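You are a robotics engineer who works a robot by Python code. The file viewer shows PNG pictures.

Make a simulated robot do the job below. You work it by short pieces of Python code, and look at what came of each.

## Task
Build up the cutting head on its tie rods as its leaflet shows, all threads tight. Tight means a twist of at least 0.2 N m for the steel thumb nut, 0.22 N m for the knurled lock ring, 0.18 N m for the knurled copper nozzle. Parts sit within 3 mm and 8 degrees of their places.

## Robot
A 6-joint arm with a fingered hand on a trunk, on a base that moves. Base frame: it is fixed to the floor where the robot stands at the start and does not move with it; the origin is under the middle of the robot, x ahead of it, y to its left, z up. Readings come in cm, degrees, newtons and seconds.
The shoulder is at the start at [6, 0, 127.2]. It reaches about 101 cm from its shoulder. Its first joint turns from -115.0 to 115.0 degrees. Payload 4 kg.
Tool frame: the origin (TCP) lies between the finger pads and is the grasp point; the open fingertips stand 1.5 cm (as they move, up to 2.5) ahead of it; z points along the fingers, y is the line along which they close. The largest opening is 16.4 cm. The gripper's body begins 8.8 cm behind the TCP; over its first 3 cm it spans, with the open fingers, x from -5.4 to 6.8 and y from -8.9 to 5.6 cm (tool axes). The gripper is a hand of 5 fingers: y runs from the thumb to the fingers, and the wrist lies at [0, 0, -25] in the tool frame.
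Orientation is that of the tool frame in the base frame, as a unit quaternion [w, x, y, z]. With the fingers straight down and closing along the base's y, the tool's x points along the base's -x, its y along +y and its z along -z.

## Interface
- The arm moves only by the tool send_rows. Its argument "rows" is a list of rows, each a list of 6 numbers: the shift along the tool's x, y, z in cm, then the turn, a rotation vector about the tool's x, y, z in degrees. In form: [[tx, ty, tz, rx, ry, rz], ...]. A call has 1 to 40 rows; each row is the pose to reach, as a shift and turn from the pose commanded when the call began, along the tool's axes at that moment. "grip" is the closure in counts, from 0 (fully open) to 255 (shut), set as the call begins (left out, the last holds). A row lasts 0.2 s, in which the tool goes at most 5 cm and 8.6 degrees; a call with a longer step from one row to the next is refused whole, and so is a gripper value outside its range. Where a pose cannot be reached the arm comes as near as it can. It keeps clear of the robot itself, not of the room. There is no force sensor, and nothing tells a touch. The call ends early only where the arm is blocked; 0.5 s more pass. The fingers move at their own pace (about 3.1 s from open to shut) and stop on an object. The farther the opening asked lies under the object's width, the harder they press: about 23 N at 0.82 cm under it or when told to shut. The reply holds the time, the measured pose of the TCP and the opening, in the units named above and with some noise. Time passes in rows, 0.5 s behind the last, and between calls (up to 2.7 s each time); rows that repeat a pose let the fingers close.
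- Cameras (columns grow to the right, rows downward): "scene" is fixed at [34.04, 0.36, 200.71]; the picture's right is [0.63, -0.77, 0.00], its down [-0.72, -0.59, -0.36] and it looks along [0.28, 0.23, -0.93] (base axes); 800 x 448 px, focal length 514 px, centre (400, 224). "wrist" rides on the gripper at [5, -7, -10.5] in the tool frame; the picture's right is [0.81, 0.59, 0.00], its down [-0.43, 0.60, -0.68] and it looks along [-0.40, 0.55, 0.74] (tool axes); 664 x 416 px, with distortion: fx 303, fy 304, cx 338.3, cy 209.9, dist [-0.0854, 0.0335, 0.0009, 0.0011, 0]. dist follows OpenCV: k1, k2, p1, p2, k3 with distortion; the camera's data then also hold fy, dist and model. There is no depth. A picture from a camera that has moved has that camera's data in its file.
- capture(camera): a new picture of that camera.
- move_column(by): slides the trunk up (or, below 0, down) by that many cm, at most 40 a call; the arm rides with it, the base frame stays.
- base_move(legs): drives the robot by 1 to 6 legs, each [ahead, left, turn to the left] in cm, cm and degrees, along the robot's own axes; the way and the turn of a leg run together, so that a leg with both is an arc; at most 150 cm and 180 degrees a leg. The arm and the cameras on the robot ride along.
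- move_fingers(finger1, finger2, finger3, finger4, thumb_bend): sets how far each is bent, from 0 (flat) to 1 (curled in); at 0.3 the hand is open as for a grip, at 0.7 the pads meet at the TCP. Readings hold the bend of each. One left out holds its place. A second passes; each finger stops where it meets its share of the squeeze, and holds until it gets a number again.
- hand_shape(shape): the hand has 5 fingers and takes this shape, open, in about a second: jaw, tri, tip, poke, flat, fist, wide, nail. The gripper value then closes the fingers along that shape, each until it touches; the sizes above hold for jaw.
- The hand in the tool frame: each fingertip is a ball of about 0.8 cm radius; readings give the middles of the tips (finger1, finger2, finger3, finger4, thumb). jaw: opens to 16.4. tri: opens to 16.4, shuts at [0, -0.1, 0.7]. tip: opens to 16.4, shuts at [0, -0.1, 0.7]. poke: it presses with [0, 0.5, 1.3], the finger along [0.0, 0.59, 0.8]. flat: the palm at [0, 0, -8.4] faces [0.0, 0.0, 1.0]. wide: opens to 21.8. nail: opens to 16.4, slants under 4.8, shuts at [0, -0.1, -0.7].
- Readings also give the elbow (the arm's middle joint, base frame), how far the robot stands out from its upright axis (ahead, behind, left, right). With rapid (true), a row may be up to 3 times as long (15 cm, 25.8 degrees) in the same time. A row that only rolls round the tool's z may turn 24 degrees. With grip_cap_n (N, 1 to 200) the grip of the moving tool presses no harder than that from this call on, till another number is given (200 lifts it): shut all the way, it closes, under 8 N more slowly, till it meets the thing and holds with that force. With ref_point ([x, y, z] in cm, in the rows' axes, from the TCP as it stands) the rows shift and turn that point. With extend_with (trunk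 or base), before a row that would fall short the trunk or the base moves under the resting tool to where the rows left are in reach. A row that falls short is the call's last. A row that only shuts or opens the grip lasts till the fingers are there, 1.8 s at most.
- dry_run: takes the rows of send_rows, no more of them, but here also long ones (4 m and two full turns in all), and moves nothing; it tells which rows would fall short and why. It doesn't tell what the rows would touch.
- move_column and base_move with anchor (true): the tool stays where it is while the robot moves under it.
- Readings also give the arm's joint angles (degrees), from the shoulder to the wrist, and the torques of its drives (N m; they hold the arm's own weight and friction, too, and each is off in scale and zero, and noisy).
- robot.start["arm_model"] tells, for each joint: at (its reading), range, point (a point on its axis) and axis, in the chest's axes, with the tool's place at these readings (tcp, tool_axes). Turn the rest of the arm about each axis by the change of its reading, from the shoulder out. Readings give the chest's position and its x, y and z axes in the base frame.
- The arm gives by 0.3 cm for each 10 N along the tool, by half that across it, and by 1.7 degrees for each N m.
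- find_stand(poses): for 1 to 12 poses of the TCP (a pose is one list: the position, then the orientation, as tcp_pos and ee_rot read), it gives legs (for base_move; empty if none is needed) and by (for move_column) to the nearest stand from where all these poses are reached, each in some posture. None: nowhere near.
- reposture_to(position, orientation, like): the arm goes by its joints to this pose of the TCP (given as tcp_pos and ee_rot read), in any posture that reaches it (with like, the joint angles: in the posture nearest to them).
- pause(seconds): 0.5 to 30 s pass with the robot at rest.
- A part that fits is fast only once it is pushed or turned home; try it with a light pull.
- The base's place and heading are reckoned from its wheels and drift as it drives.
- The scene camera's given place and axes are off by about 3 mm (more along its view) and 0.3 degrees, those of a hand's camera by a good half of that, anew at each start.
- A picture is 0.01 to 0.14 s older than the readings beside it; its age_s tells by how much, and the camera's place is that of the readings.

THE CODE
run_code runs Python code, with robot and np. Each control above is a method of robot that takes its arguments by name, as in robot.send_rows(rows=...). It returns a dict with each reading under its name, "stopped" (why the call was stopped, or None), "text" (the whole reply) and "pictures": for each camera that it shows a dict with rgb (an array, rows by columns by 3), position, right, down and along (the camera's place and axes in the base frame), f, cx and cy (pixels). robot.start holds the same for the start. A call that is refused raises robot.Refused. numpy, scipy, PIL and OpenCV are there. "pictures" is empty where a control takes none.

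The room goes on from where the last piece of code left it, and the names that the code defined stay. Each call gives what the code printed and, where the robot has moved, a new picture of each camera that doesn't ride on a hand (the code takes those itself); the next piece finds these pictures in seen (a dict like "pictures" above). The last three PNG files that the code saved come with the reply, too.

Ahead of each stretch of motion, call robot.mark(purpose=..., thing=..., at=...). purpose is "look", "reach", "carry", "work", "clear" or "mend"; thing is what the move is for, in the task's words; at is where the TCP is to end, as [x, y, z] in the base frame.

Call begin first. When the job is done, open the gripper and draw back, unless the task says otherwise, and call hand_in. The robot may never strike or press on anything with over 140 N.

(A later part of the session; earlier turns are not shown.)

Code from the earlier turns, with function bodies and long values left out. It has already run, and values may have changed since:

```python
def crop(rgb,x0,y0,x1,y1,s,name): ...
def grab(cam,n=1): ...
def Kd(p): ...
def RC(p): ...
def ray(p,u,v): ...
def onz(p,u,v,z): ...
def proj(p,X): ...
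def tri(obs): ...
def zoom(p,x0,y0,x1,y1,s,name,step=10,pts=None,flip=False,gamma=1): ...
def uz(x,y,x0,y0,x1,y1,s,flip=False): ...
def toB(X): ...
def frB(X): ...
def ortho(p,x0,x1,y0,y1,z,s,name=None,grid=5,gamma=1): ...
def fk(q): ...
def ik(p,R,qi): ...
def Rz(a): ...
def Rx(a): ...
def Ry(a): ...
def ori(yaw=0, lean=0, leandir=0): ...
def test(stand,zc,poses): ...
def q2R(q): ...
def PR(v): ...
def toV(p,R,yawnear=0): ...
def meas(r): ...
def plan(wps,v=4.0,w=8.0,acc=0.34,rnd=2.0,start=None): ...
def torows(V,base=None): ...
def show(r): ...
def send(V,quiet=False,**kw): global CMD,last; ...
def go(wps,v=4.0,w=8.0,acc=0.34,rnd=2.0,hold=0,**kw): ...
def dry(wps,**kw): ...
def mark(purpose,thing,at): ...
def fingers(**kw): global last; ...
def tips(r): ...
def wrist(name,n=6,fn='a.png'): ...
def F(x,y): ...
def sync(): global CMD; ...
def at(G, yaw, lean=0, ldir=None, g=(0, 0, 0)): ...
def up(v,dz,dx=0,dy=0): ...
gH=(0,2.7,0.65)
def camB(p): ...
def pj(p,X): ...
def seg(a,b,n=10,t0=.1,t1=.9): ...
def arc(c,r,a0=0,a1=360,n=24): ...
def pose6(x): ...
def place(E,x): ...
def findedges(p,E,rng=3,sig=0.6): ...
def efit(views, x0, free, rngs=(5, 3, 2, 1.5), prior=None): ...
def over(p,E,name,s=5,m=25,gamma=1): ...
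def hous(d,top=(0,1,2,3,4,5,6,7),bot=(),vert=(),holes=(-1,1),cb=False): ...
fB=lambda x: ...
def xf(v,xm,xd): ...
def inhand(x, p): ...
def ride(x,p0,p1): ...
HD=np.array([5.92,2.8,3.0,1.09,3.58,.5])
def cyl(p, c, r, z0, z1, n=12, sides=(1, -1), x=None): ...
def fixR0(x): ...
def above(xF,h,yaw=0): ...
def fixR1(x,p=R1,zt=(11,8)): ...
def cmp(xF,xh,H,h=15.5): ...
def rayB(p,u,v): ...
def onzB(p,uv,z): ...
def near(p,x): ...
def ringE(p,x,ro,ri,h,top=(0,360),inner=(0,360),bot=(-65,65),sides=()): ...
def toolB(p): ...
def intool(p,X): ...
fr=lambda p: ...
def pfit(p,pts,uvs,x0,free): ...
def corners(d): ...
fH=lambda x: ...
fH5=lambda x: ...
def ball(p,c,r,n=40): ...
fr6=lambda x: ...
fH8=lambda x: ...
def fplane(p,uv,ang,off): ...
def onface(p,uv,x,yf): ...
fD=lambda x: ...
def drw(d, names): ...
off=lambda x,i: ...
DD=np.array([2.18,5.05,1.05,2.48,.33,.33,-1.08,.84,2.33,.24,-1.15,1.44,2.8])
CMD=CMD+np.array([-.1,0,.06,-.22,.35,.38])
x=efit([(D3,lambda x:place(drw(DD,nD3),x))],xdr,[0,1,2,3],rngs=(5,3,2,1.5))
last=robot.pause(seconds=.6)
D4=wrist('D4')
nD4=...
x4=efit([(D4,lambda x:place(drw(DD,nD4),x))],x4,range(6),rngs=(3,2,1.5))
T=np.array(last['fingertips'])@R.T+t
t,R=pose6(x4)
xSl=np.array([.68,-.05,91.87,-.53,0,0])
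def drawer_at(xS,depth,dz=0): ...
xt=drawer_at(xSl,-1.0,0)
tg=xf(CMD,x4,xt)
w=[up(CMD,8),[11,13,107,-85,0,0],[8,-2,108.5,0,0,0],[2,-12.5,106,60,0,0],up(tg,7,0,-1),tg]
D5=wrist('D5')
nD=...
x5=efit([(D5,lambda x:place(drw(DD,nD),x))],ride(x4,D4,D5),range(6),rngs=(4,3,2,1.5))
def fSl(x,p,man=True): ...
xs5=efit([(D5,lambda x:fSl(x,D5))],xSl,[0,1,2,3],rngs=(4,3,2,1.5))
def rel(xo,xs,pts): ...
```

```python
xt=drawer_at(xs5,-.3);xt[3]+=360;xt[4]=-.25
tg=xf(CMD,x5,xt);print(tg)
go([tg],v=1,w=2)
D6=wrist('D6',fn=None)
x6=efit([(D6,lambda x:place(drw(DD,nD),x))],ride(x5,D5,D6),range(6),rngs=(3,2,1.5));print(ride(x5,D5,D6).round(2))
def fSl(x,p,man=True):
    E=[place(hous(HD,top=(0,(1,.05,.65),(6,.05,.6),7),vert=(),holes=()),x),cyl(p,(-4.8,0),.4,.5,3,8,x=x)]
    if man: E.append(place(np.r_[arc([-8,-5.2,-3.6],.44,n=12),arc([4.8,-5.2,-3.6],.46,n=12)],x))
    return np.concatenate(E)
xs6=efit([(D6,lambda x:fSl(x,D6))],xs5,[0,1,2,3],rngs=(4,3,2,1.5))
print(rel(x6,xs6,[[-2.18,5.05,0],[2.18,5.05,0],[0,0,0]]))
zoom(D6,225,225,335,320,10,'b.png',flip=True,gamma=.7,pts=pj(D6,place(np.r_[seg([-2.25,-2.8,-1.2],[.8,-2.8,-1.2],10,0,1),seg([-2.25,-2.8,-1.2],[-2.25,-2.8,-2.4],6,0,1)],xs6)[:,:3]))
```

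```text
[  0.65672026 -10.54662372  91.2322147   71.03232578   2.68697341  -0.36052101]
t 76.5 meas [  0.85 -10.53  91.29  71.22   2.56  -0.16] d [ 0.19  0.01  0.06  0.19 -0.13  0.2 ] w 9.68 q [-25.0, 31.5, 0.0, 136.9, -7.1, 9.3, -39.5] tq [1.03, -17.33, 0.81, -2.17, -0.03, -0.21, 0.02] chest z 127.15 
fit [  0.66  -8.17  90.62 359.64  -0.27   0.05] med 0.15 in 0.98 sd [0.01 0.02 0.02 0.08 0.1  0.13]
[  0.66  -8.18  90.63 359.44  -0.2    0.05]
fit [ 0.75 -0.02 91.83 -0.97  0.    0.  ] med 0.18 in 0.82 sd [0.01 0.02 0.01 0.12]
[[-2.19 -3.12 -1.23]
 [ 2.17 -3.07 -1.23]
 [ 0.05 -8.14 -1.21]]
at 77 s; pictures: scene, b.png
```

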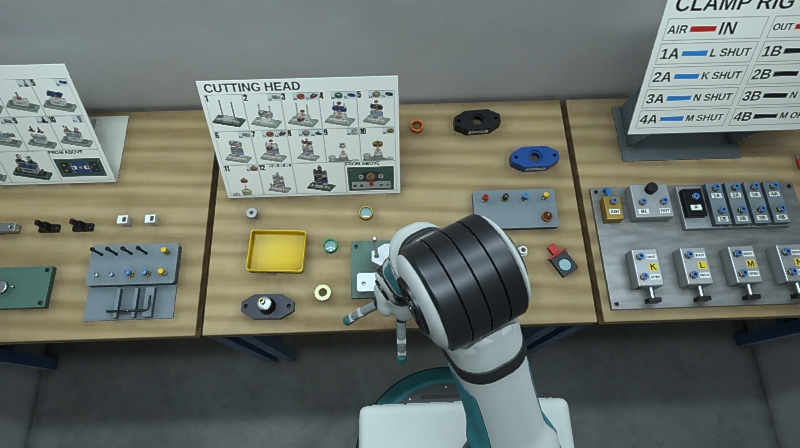

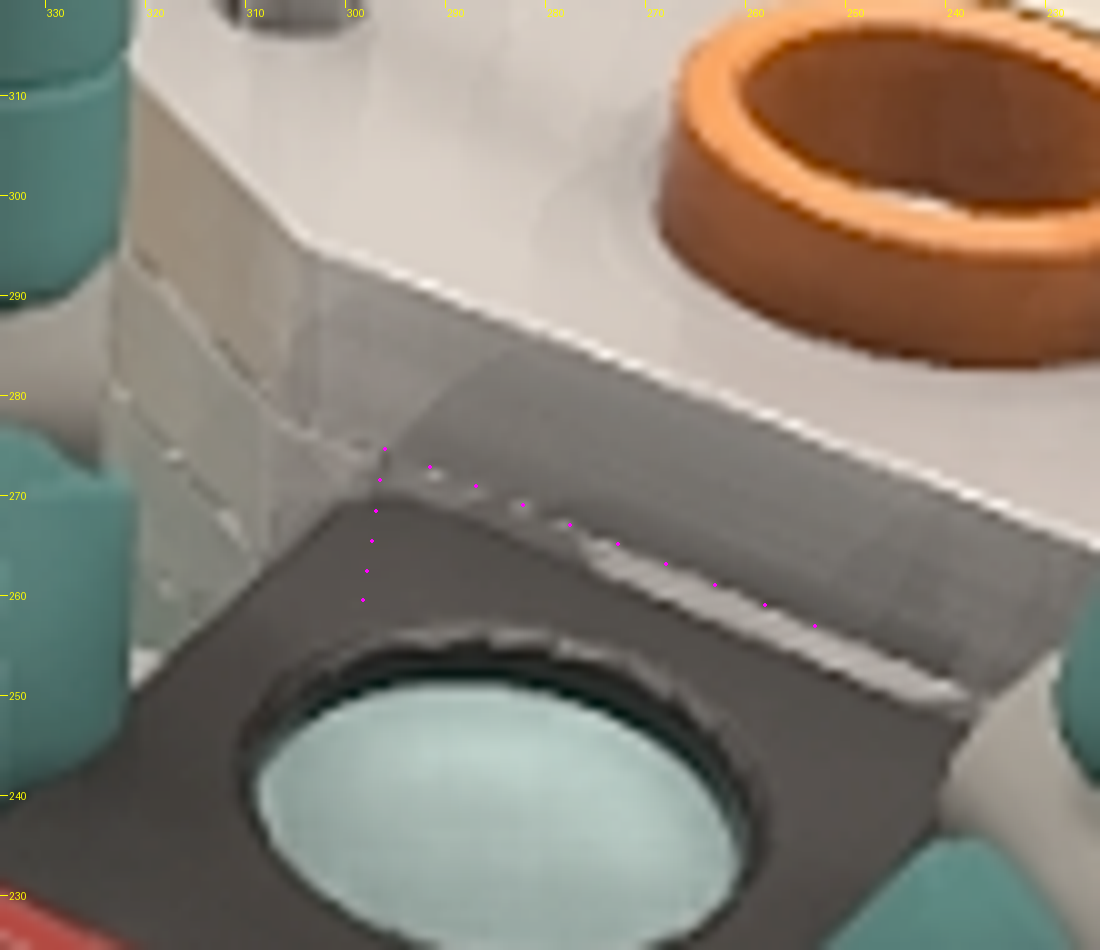

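```python
mark('work','first window drawer',up(CMD,0,0,1.8))
go([up(CMD,-.06,0,.15),up(CMD,-.06,.02,1.75)],v=.5,rnd=.1)
D7=wrist('D7')
nD7=[('pI',.05,.95),('pO',.05,.95),'pBL','pBR','pVL','pVR','hL','hR','hE','hEb','hRb','hVL',('c',-120,-20)]
x7=efit([(D7,lambda x:place(drw(DD,nD7),x))],ride(x6,D6,D7),range(6),rngs=(4,3,2,1.5));print(ride(x6,D6,D7).round(2))
def fSl2(x,p):
    E=[place(hous(HD,top=((0,.5,.9),(1,.05,.75),(6,.05,.6)),vert=(),holes=()),x)]
    E.append(place(np.r_[arc([-8,-5.2,-3.6],.44,n=12)],x))
    return np.concatenate(E)
xs7=efit([(D7,lambda x:fSl2(x,D7))],xs6,[0,1,2],rngs=(4,3,2,1.5))
print(rel(x7,xs7,[[-2.18,5.05,0],[2.18,5.05,0],[0,0,0]]))
zoom(D7,200,150,380,320,6,'b.png',flip=True,gamma=.7)
```

```text
t 78.2 meas [ 0.7  -8.67 91.23 71.22  2.56 -0.16] d [ 0.02  0.13  0.06  0.19 -0.13  0.2 ] w 9.68 q [-23.7, 32.7, 0.0, 134.0, -5.8, 10.9, -42.2] tq [1.63, -16.89, 0.74, -2.56, 0.14, -0.01, -0.06] chest z 127.15 
fit [  0.68  -6.35  90.53 359.87  -1.02   0.1 ] med 0.16 in 0.96 sd [0.01 0.02 0.02 0.13 0.18 0.21]
[  0.69  -6.37  90.55 359.68  -0.3   -0.03]
fit [ 0.82 -0.17 91.93 -0.97  0.    0.  ] med 0.13 in 0.88 sd [0.03 0.03 0.02]
[[-2.29 -1.16 -1.48]
 [ 2.07 -1.1  -1.49]
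 [-0.04 -6.18 -1.4 ]]
at 78 s; pictures: scene, a.png, b.png
```

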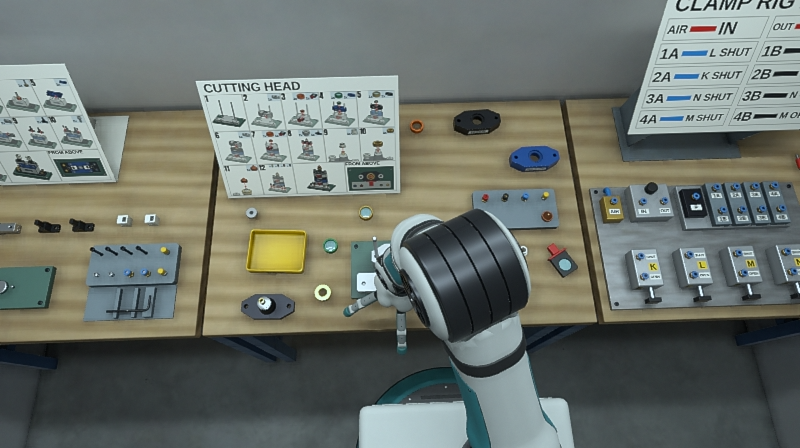

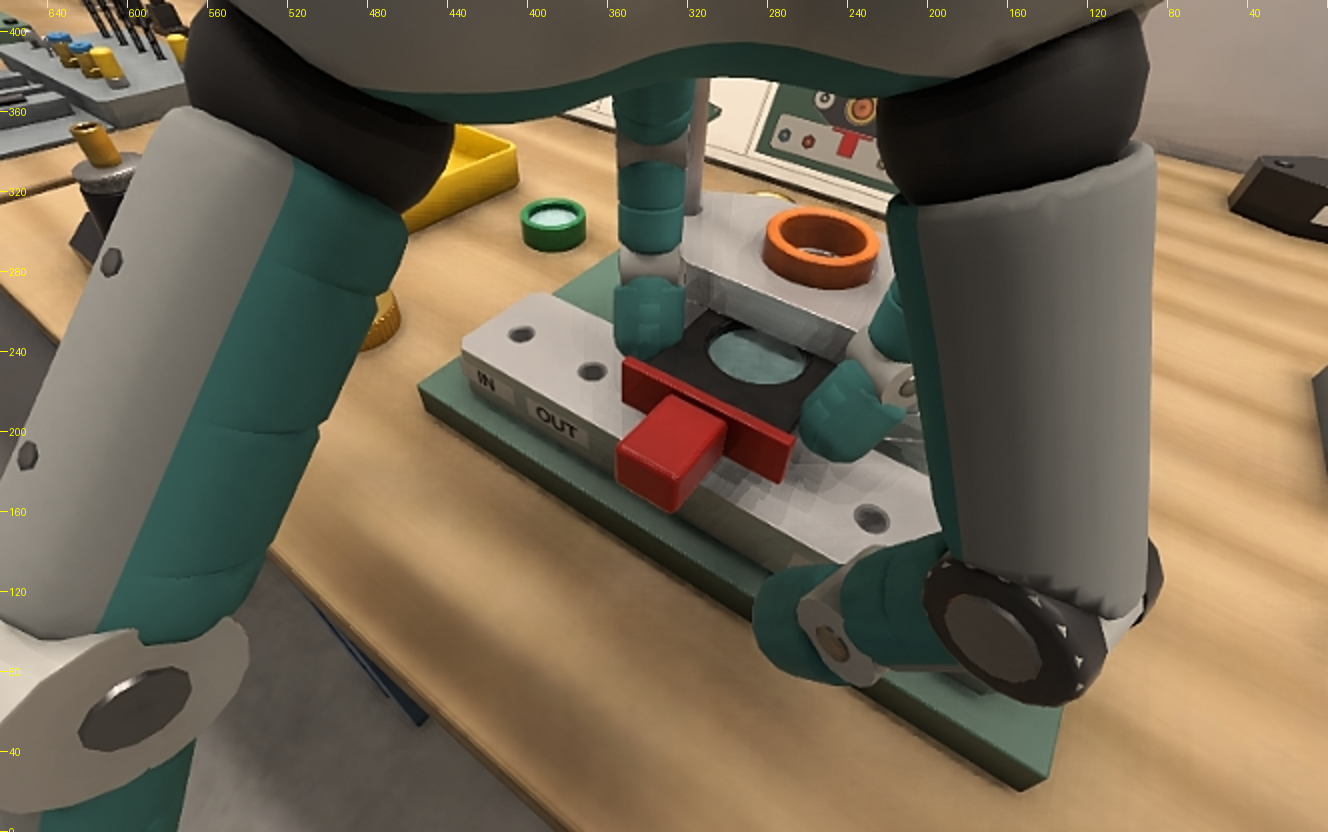

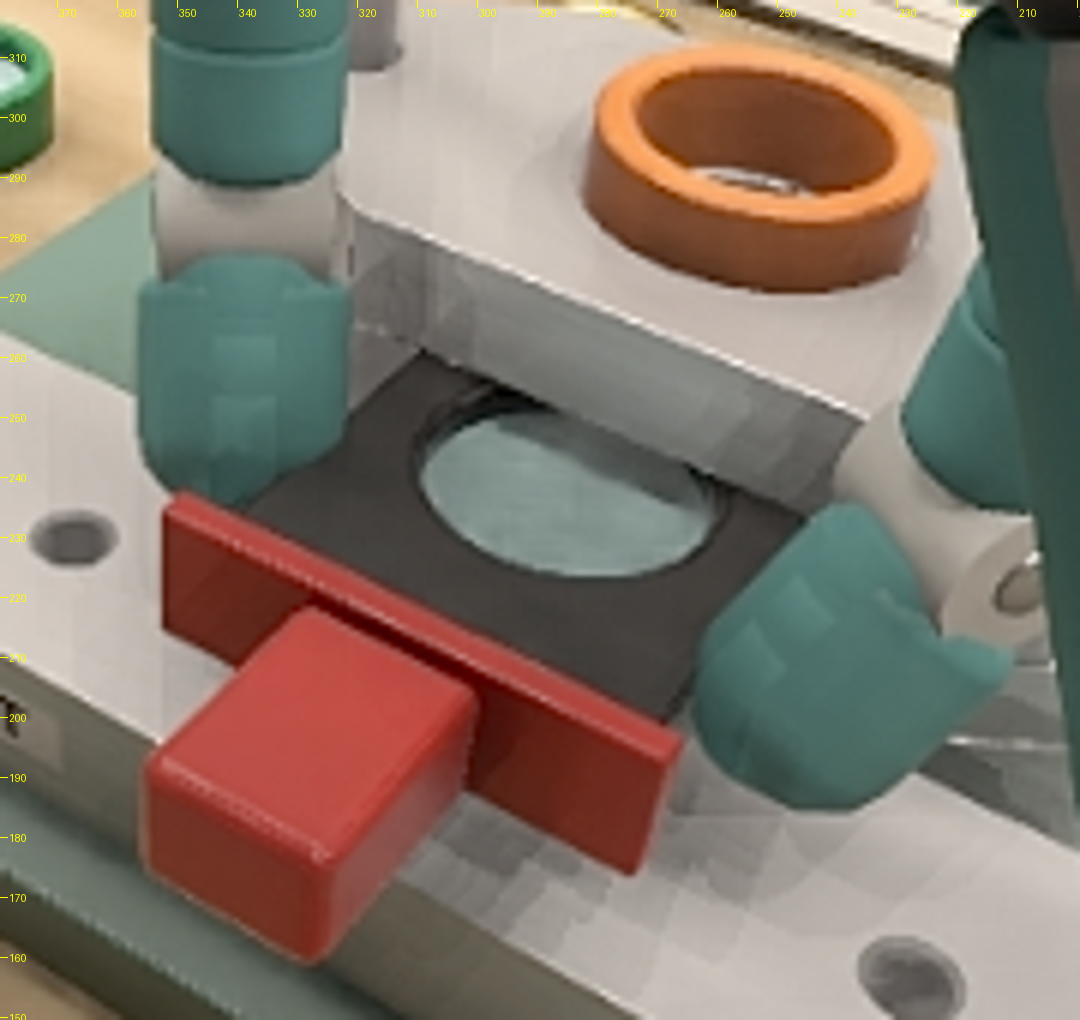

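```python
fingers(finger3=0.465,finger4=0.465)
D8=wrist('D8',fn=None);zoom(D8,200,130,380,320,5,'b.png',flip=True,gamma=.7)
go([up(CMD,2.1,0,-.5)],v=2,grip_cap_n=200)
D9=wrist('D9')
x9=efit([(D9,lambda x:place(drw(DD,nD7),x))],x7+[0,.2,-.3,0,5,0],range(6),rngs=(6,4,3,2,1.5))
over(D9,place(drw(DD,nD7),x9),'c.png',s=8,m=30,gamma=.7)
```

```text
bend [0.08, 0.08, 0.46, 0.46, 0.5] r [11.65 11.55  5.68  5.68  4.47] z [-1.02 -0.97  0.69  0.67  0.53] lat [ 0.01 -0.01  0.03 -0.05  0.02] w 9.68
t 80.5 meas [ 0.85 -9.26 93.21 71.22  2.56 -0.16] d [ 0.17  0.04 -0.06  0.19 -0.13  0.2 ] w 9.68 q [-24.0, 28.6, 0.0, 135.9, -4.9, 13.2, -42.7] tq [1.1, -16.68, 0.75, -2.6, -0.08, -0.02, 0.0] chest z 127.15 
fit [  0.76  -6.22  90.31 359.83   1.89  -0.27] med 0.14 in 0.99 sd [0.01 0.02 0.02 0.14 0.18 0.25]
at 80 s; pictures: scene, b.png, a.png, c.png
```

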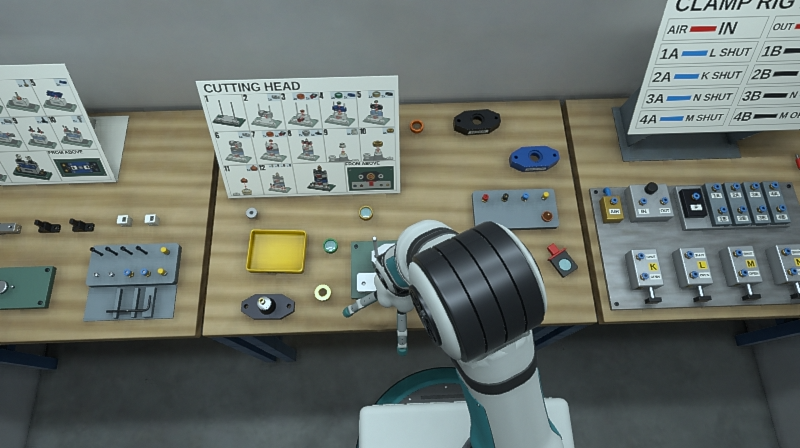

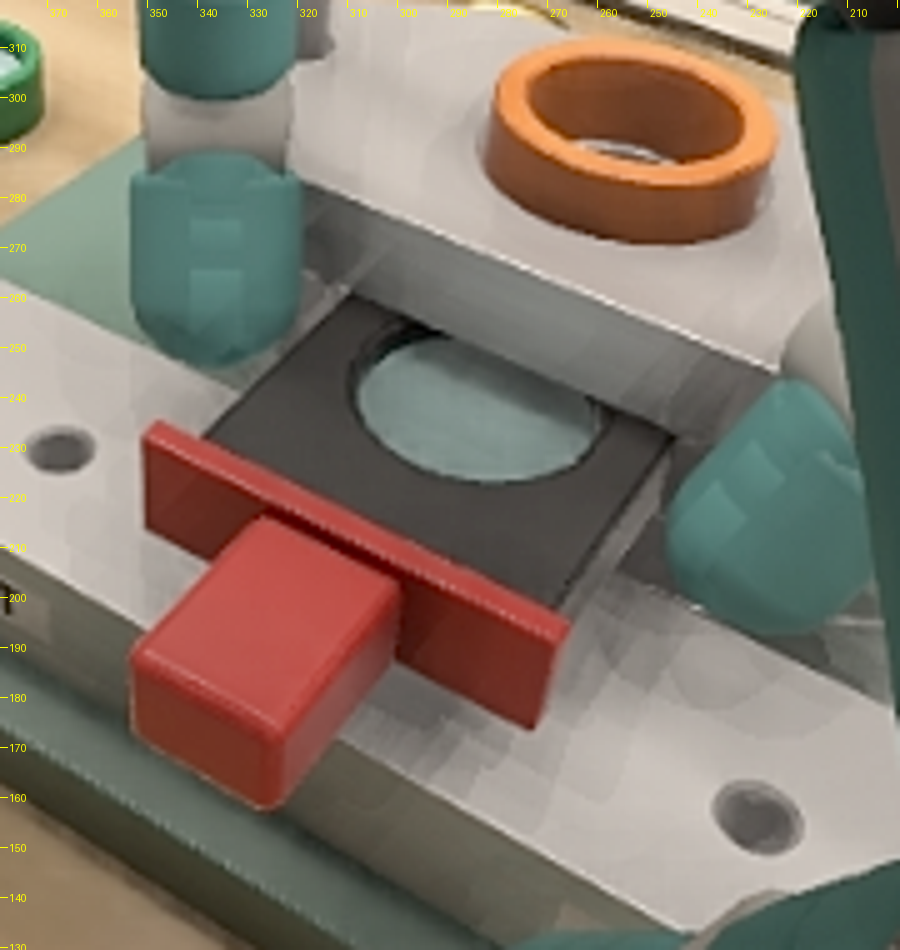

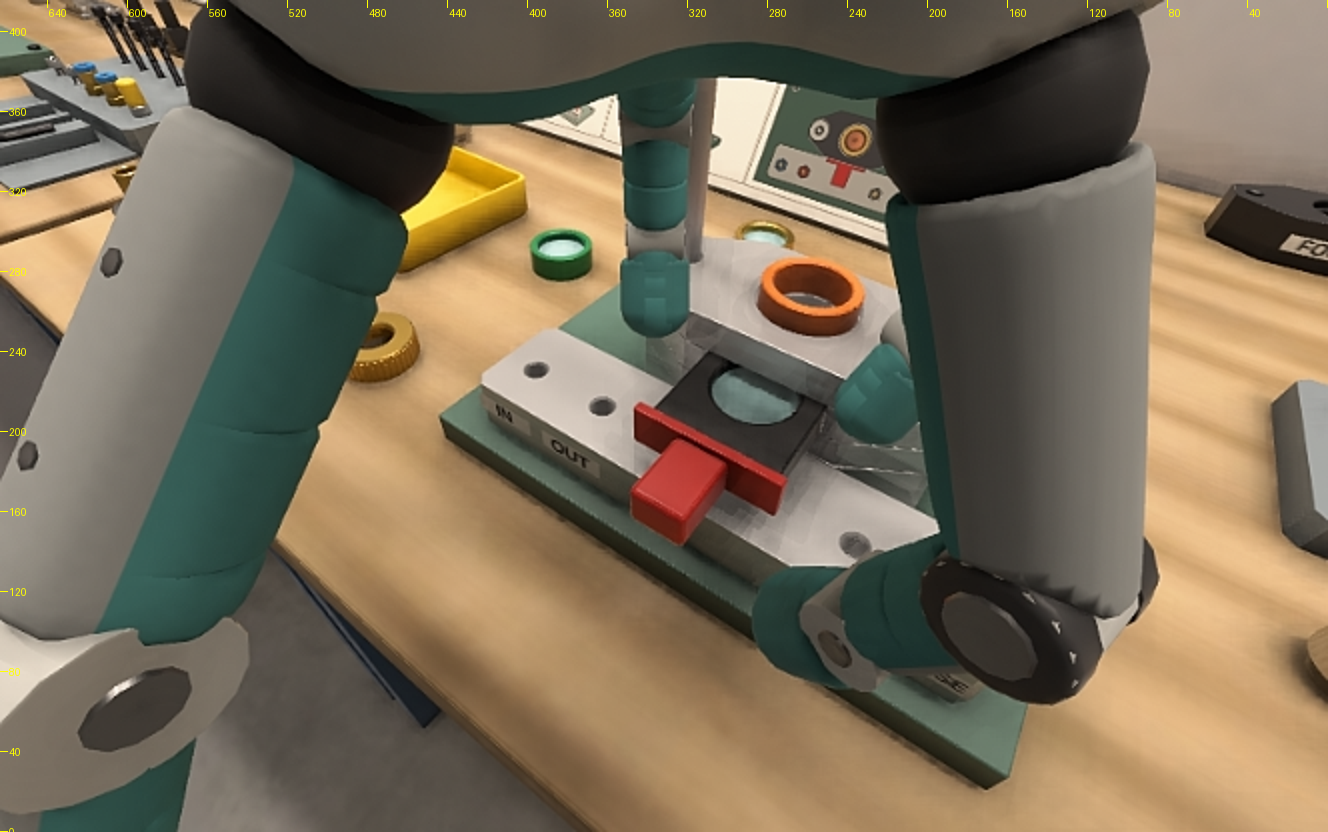

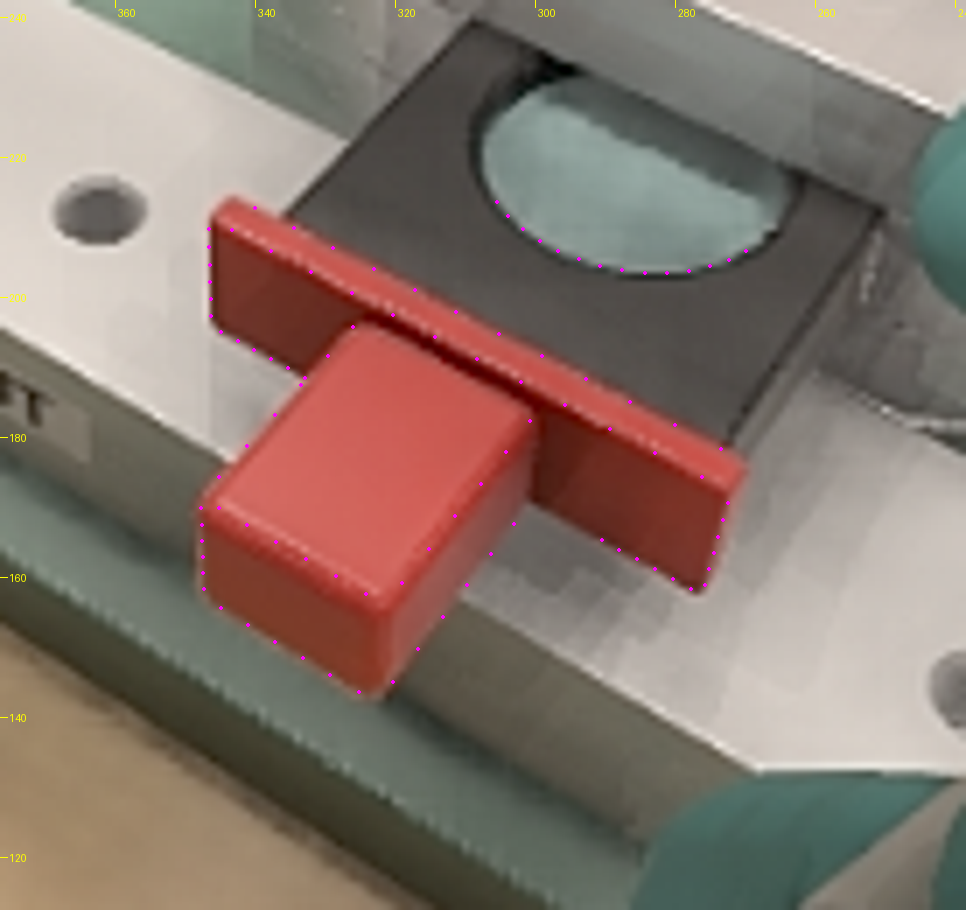

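```python
fingers(finger1=0.66,finger3=0.9,finger4=0.9)
last=robot.pause(seconds=1.0);tips(last)
```

```text
bend [0.36, 0.08, 0.66, 0.66, 0.5] r [ 7.6  11.55  2.29  2.17  4.74] z [ 0.85 -0.97 -0.11 -0.09  0.59] lat [-0.04 -0.01  0.05 -0.07  0.04] w 6.23
bend [0.53, 0.08, 0.77, 0.77, 0.5] r [ 4.03 11.55  0.3   0.4   4.92] z [ 1.04 -0.97 -0.97 -0.95  0.72] lat [ 0.06 -0.01  0.43 -0.36 -0.1 ] w 3.83
at 83 s; pictures: scene
```

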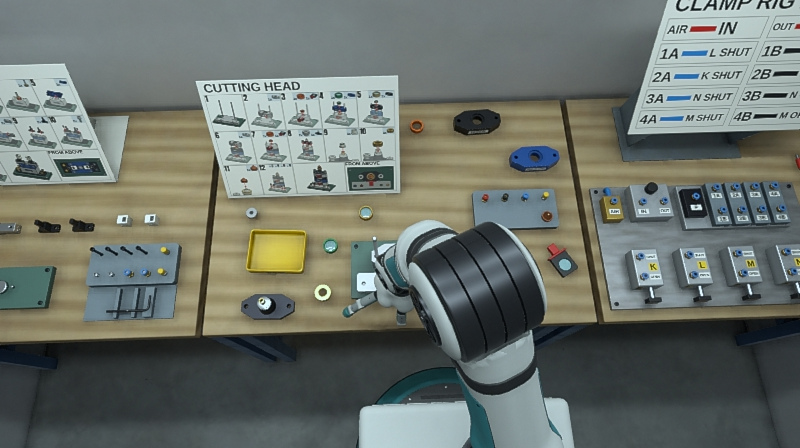

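```python
last=robot.pause(seconds=.7);tips(last)
D10=wrist('D10')
```

```text
bend [0.64, 0.08, 0.79, 0.79, 0.5] r [ 1.96 11.55  0.03 -0.11  4.92] z [ 0.8  -0.97 -1.09 -1.15  0.72] lat [-0.04 -0.01  0.65 -0.66 -0.1 ] w 3.18
at 83 s; pictures: scene, a.png
```

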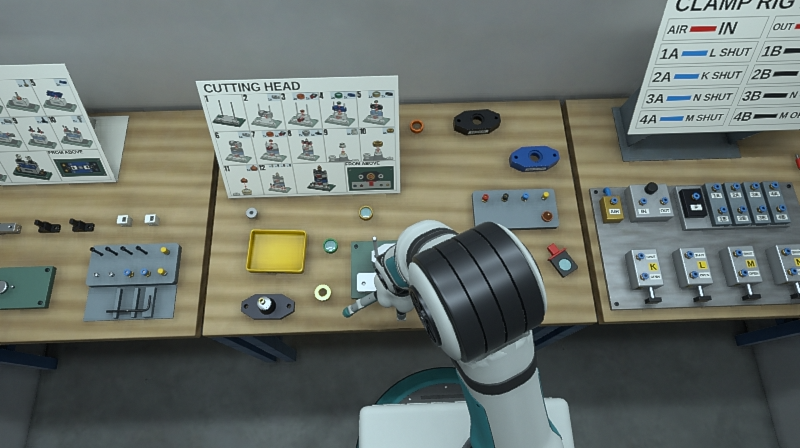

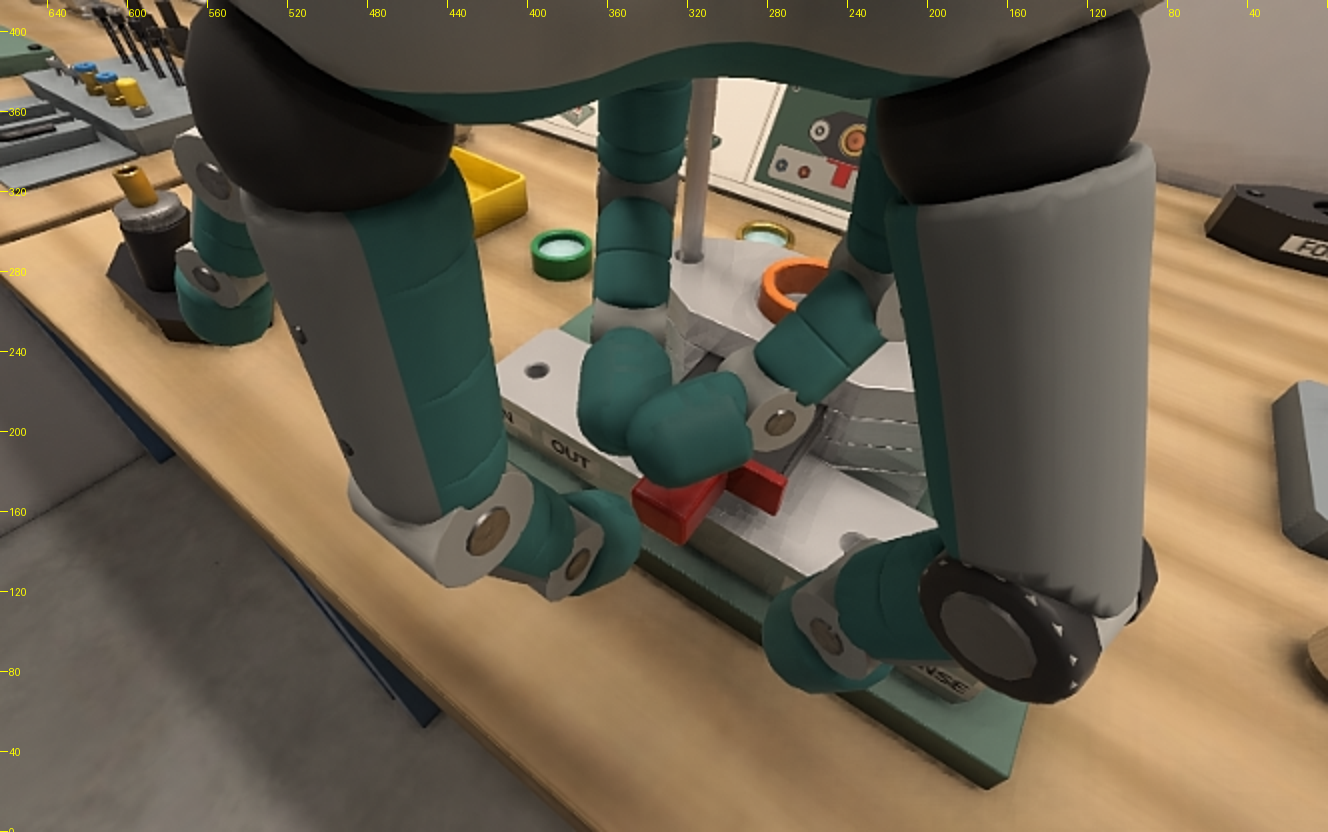

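```python
g1=np.array([.951*1.65,-.309*1.65,.7])
P1=lambda y,z:at([.70+(y+6)*.012,y,z],71.3,8,ldir=0,g=g1)
mark('work','first window drawer',P1(-6.3,90.42))
go([P1(-10.3,91.6),P1(-10.2,90.25)],v=1.5,w=4,rnd=.3);tips(last)
go([P1(-9.7,90.25),P1(-8.5,90.38),P1(-6.7,90.42)],v=.7,rnd=.3);tips(last)
D11=wrist('D11')
```

```text
t 84.7 meas [ 0.65 -8.61 91.17 71.26  7.75 -0.11] d [-0.02  0.05 -0.   -0.04 -0.25 -0.11] w 3.14 q [-25.3, 31.9, 0.0, 137.2, -40.5, 5.0, -6.0] tq [1.61, -17.3, 0.72, -2.22, -0.05, -0.22, 0.02] chest z 127.15 
bend [0.65, 0.08, 0.79, 0.8, 0.5] r [ 1.71 11.55 -0.12 -0.36  4.92] z [ 0.64 -0.97 -1.19 -1.23  0.72] lat [ 0.01 -0.01  0.9  -0.75 -0.1 ] w 3.14
t 86.6 meas [ 0.79 -5.19 91.38 71.13  7.69 -0.22] d [ 0.08 -0.02  0.04 -0.17 -0.31 -0.22] w 3.15 q [-22.8, 33.6, 0.0, 132.0, -22.5, 7.8, -26.4] tq [1.56, -18.28, 0.7, -2.8, 0.09, -0.13, -0.06] chest z 127.15 
bend [0.66, 0.08, 0.8, 0.8, 0.5] r [ 1.58 11.55 -0.2  -0.23  4.92] z [ 0.77 -0.97 -1.23 -1.36  0.72] lat [-0.04 -0.01  0.83 -0.82 -0.1 ] w 3.15
at 87 s; pictures: scene, a.png
```

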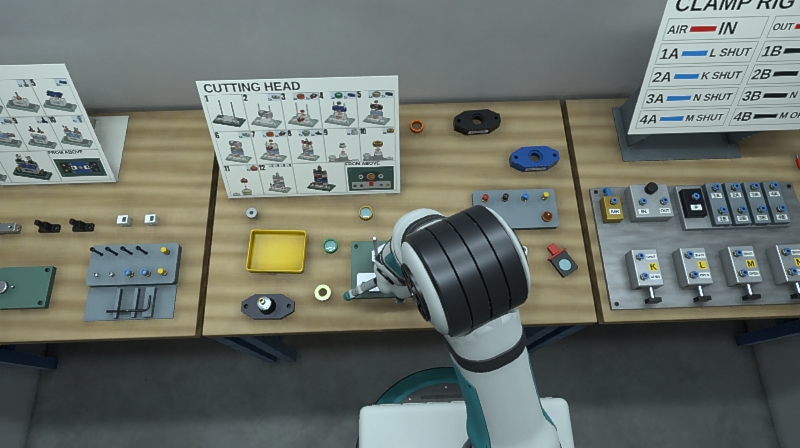

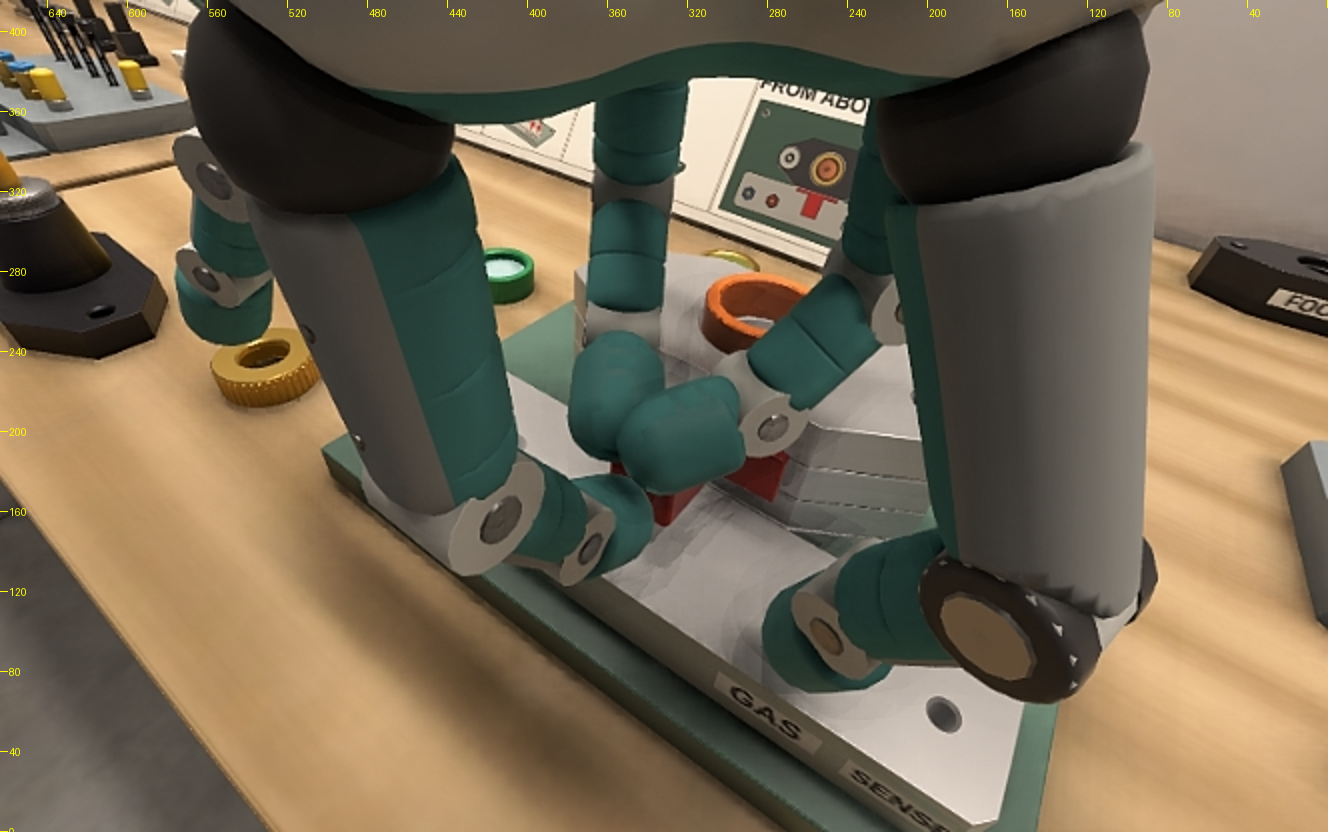

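```python
zoom(D11,255,140,365,215,10,'b.png',flip=True,gamma=.7)
go([P1(-6.05,90.42)],v=.4,hold=1);tips(last)
D12=wrist('D12',fn=None);zoom(D12,255,140,365,215,10,'c.png',flip=True,gamma=.7)
```

```text
t 88.0 meas [ 0.85 -4.4  91.34 71.26  7.65 -0.06] d [ 0.13  0.11 -0.   -0.04 -0.35 -0.06] w 3.21 q [-22.4, 34.0, 0.0, 131.0, -20.7, 8.3, -28.7] tq [1.48, -19.45, 0.88, -3.85, 0.02, -0.65, -0.05] chest z 127.15 
bend [0.65, 0.08, 0.8, 0.8, 0.5] r [ 1.71 11.55 -0.2  -0.23  4.92] z [ 0.68 -0.97 -1.23 -1.36  0.72] lat [-0.09 -0.01  0.83 -0.82 -0.1 ] w 3.21
at 88 s; pictures: scene, b.png, c.png
```

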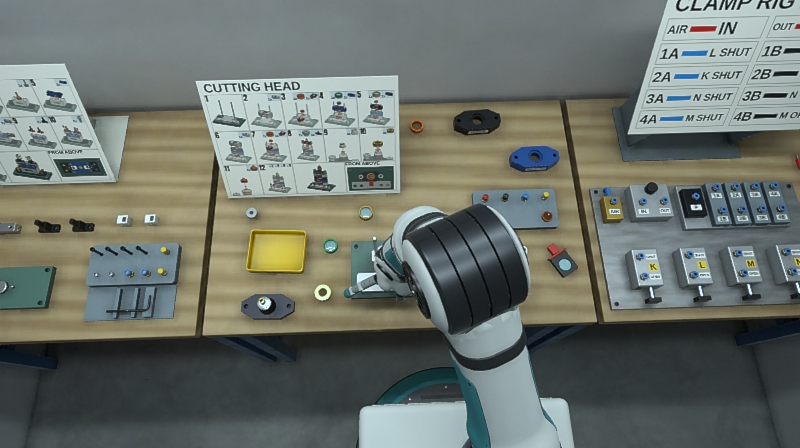

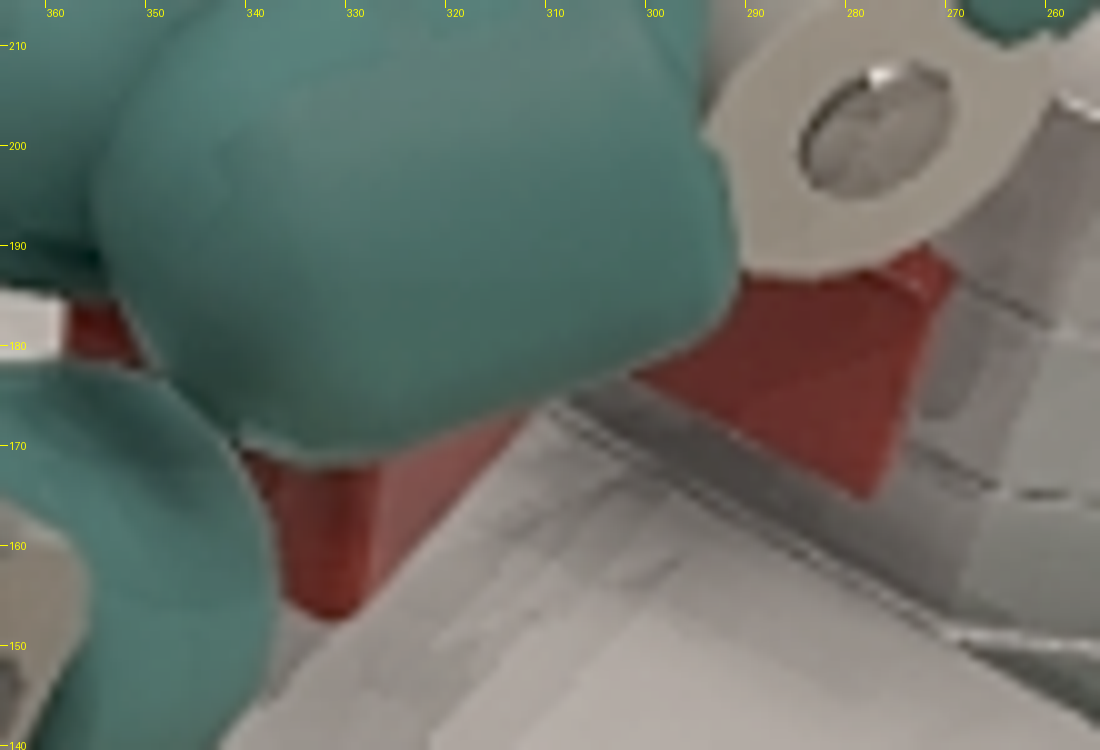

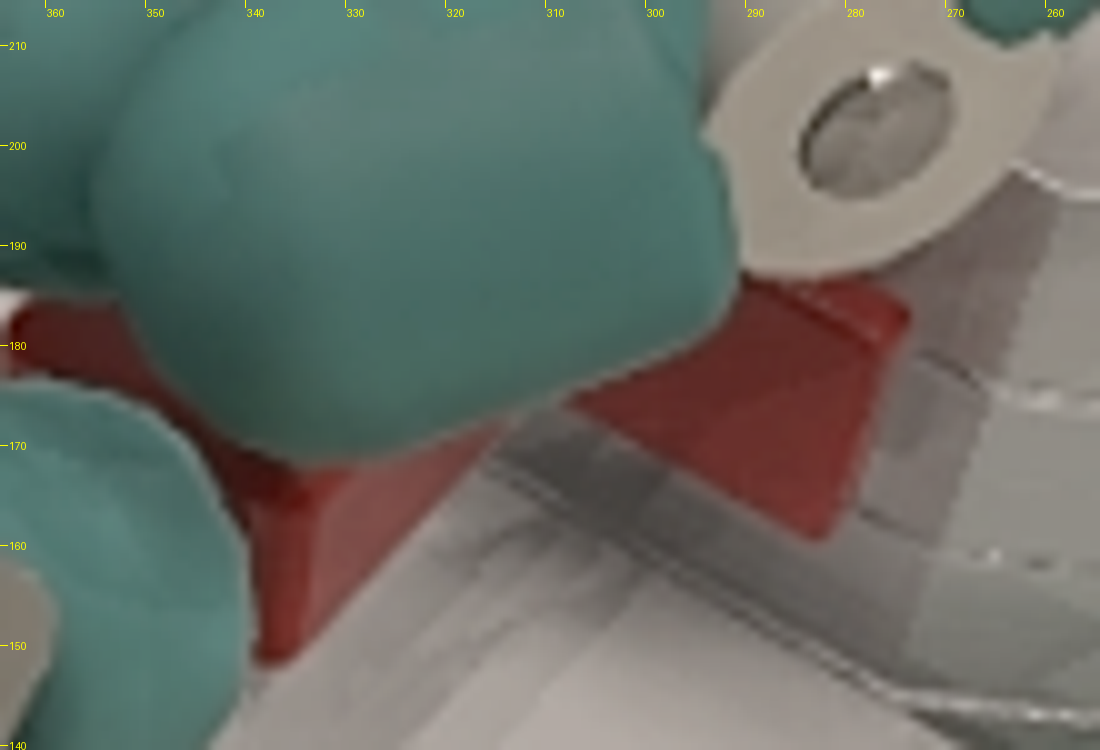

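```python
go([P1(-5.65,90.42)],v=.4,hold=1);tips(last)
D13=wrist('D13',fn=None);zoom(D13,255,130,365,205,10,'c.png',flip=True,gamma=.7)
```

```text
t 89.3 meas [ 0.96 -4.35 91.28 71.26  7.6  -0.16] d [ 0.24 -0.24 -0.06 -0.04 -0.4  -0.16] w 3.14 q [-22.3, 34.2, 0.0, 130.6, -19.5, 8.7, -30.0] tq [2.07, -20.19, 0.8, -5.12, -0.16, -1.31, -0.03] chest z 127.25 
bend [0.65, 0.08, 0.8, 0.8, 0.5] r [ 1.85 11.55 -0.2  -0.23  4.92] z [ 0.68 -0.97 -1.23 -1.36  0.72] lat [ 0.02 -0.01  0.83 -0.82 -0.1 ] w 3.14
at 89 s; pictures: scene, c.png
```

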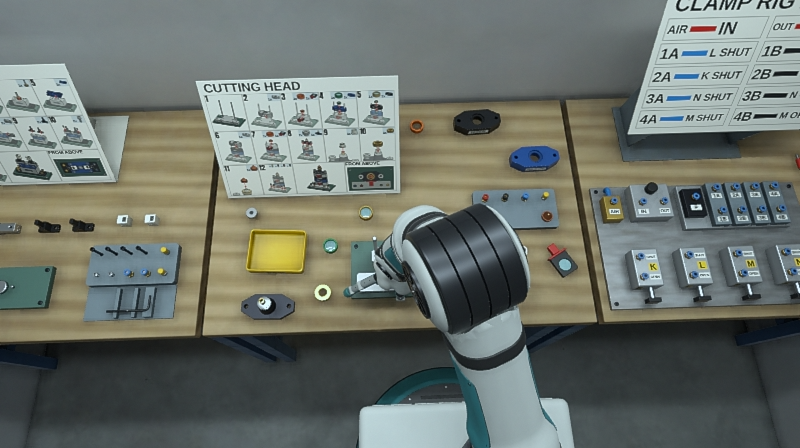

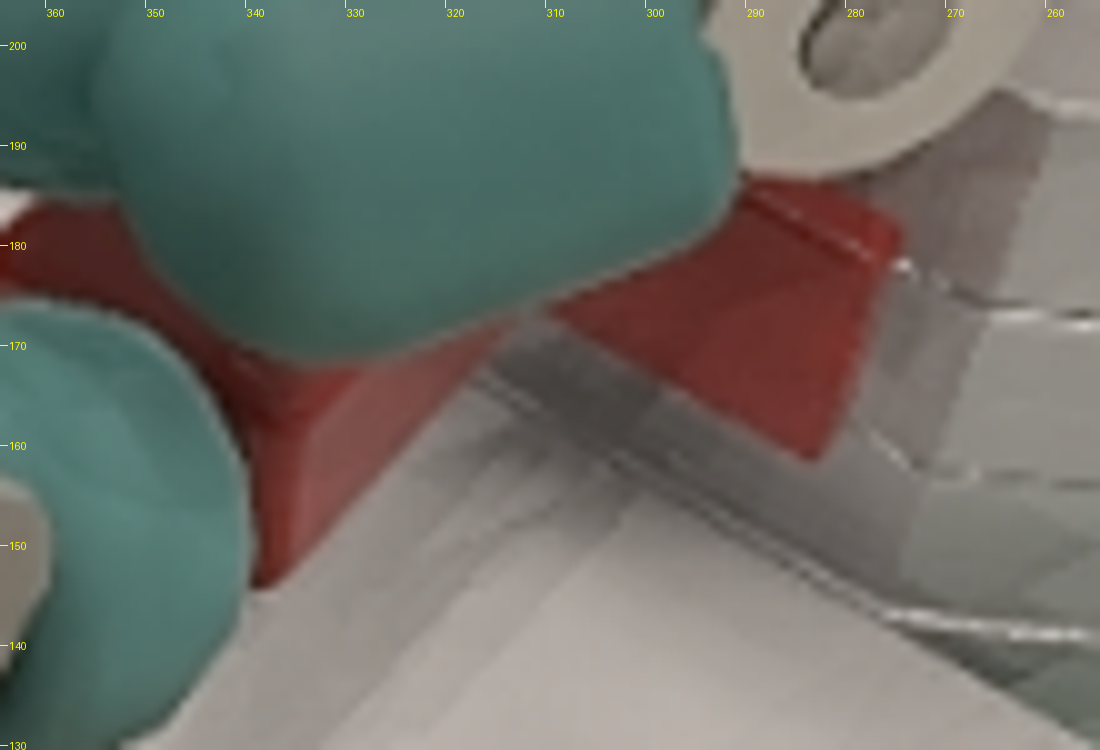

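```python
mark('clear','first window drawer',[1.5,-9.5,107])
go([up(CMD,0,0,-2),up(CMD,2.5,0,-4.5),[2,-9.5,107,62,2,0]],v=3.5,rnd=1)
mark('reach','blue collimator housing',[35.4,22.4,87.2])
fingers(finger1=0.08,finger4=0.08,finger2=0.32,finger3=0.32,thumb_bend=0.63)
go([[14,0,108,40,3,0],at([35.4,25.1,97],1.3,7.5,g=gH)],v=4);tips(last)
L0=wrist('L0')
S2=grab('scene',8);zoom(S2,345,225,455,305,10,'b.png')
```

```text
t 91.5 meas [  2.18  -9.53 107.07  62.04   2.07  -0.04] d [ 0.18 -0.03  0.07  0.04  0.07 -0.04] w 3.13 q [-21.9, 5.0, 0.0, 138.0, -1.3, 35.2, -39.4] tq [1.28, -11.18, 0.87, -5.27, -0.03, -0.14, -0.06] chest z 127.25 
bend [0.46, 0.32, 0.57, 0.58, 0.63] r [5.49 8.66 3.36 3.13 2.33] z [1.39 0.59 0.86 0.69 0.79] lat [ 0.04 -0.    0.03 -0.02 -0.01] w 3.76
t 96.0 meas [35.66 22.42 97.37  1.33  7.19  0.06] d [ 0.2   0.08  0.08  0.03 -0.31 -0.11] w 9.76 q [18.4, 54.3, 0.0, 74.5, 3.5, 44.3, -22.3] tq [1.76, -28.23, 0.92, -6.19, 0.19, -0.22, -0.06] chest z 127.27 
bend [0.06, 0.32, 0.32, 0.05, 0.63] r [11.65  8.57  8.53 11.61  2.33] z [-0.98  0.63  0.63 -1.02  0.79] lat [-0.02  0.09  0.03 -0.   -0.01] w 9.76
at 96 s; pictures: scene, a.png, b.png
```

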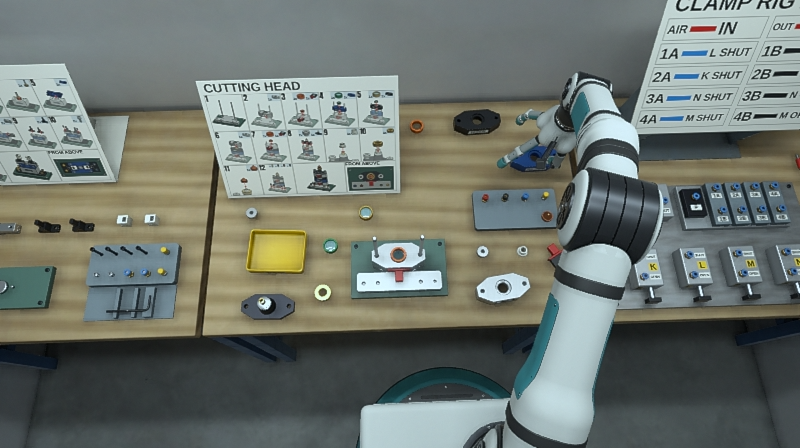

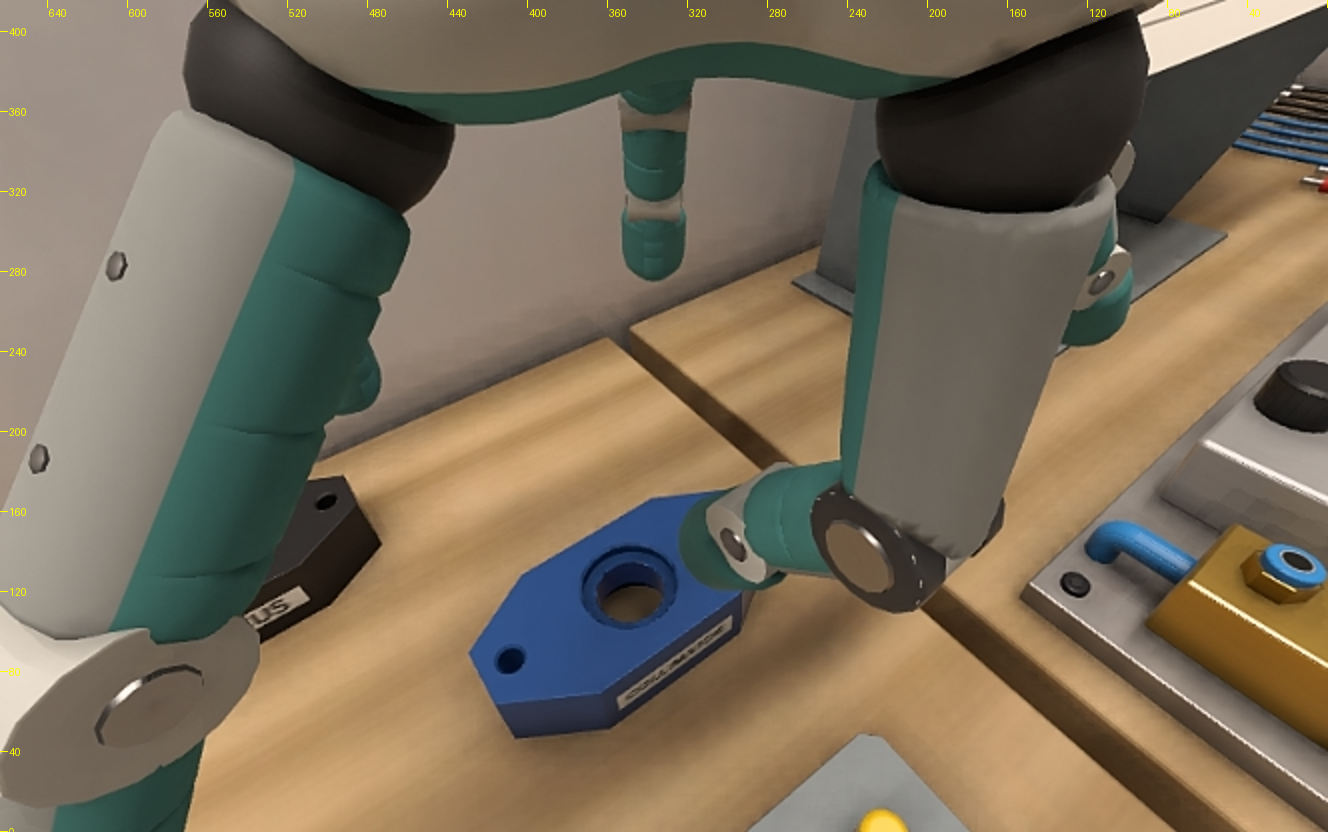

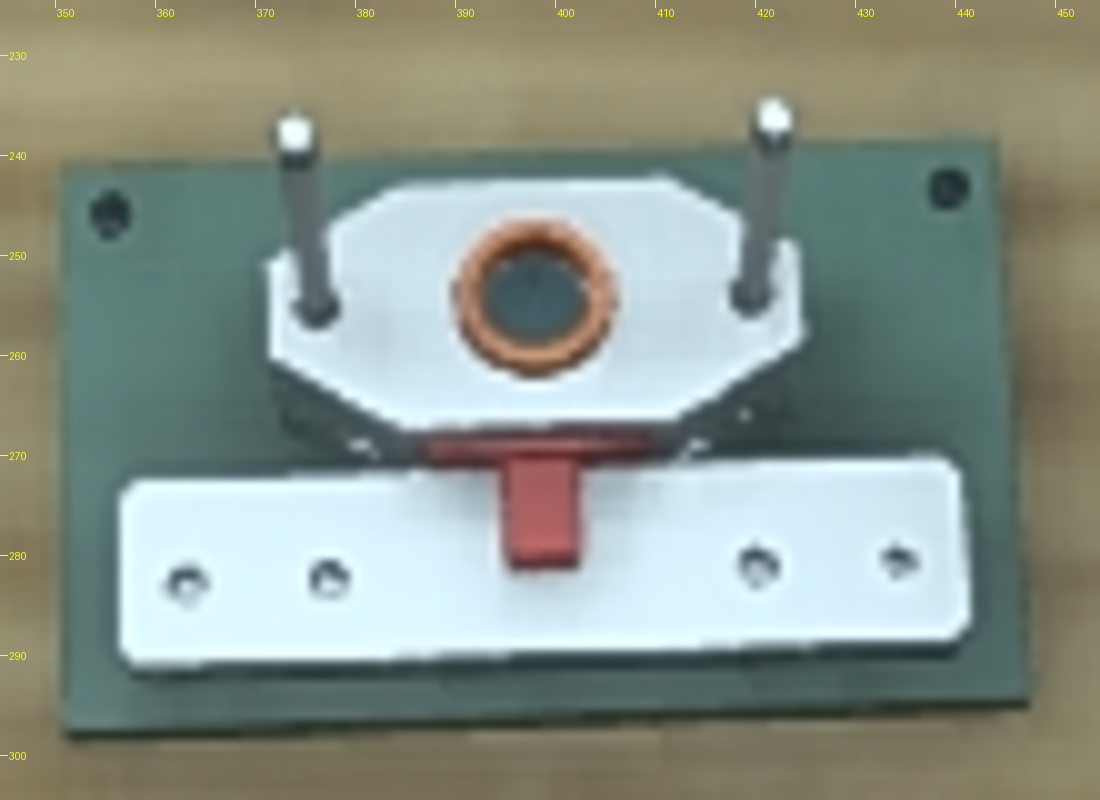

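```python
x=pfit(L0,corners(HD)[[0,1,7,6,5]],[F(502,704),F(612,682),F(470,652),F(521,575),F(652,498)],[35.4,25.1,87.9,1.3,0,0],[0,1,2,3])
fL=lambda x:place(hous(np.r_[HD[:4],x[6],.5],top=(0,(1,.05,.9),5,6,7,(4,.5,.9)),bot=(0,1),vert=(0,1),holes=(-1,)),x)
xL=efit([(L0,fL)],np.r_[x,3.0],[0,1,2,3,6],rngs=(4,3,2,1.5))
over(L0,fL(xL),'b.png',s=7)
```

```text
pfit [35.93 25.48 87.71  3.44  0.    0.  ] 2.6
fit [35.73 25.34 87.67  0.97  0.    0.    2.94] med 0.06 in 0.95 sd [0.   0.01 0.02 0.07 0.02]
at 96 s; pictures: b.png
```

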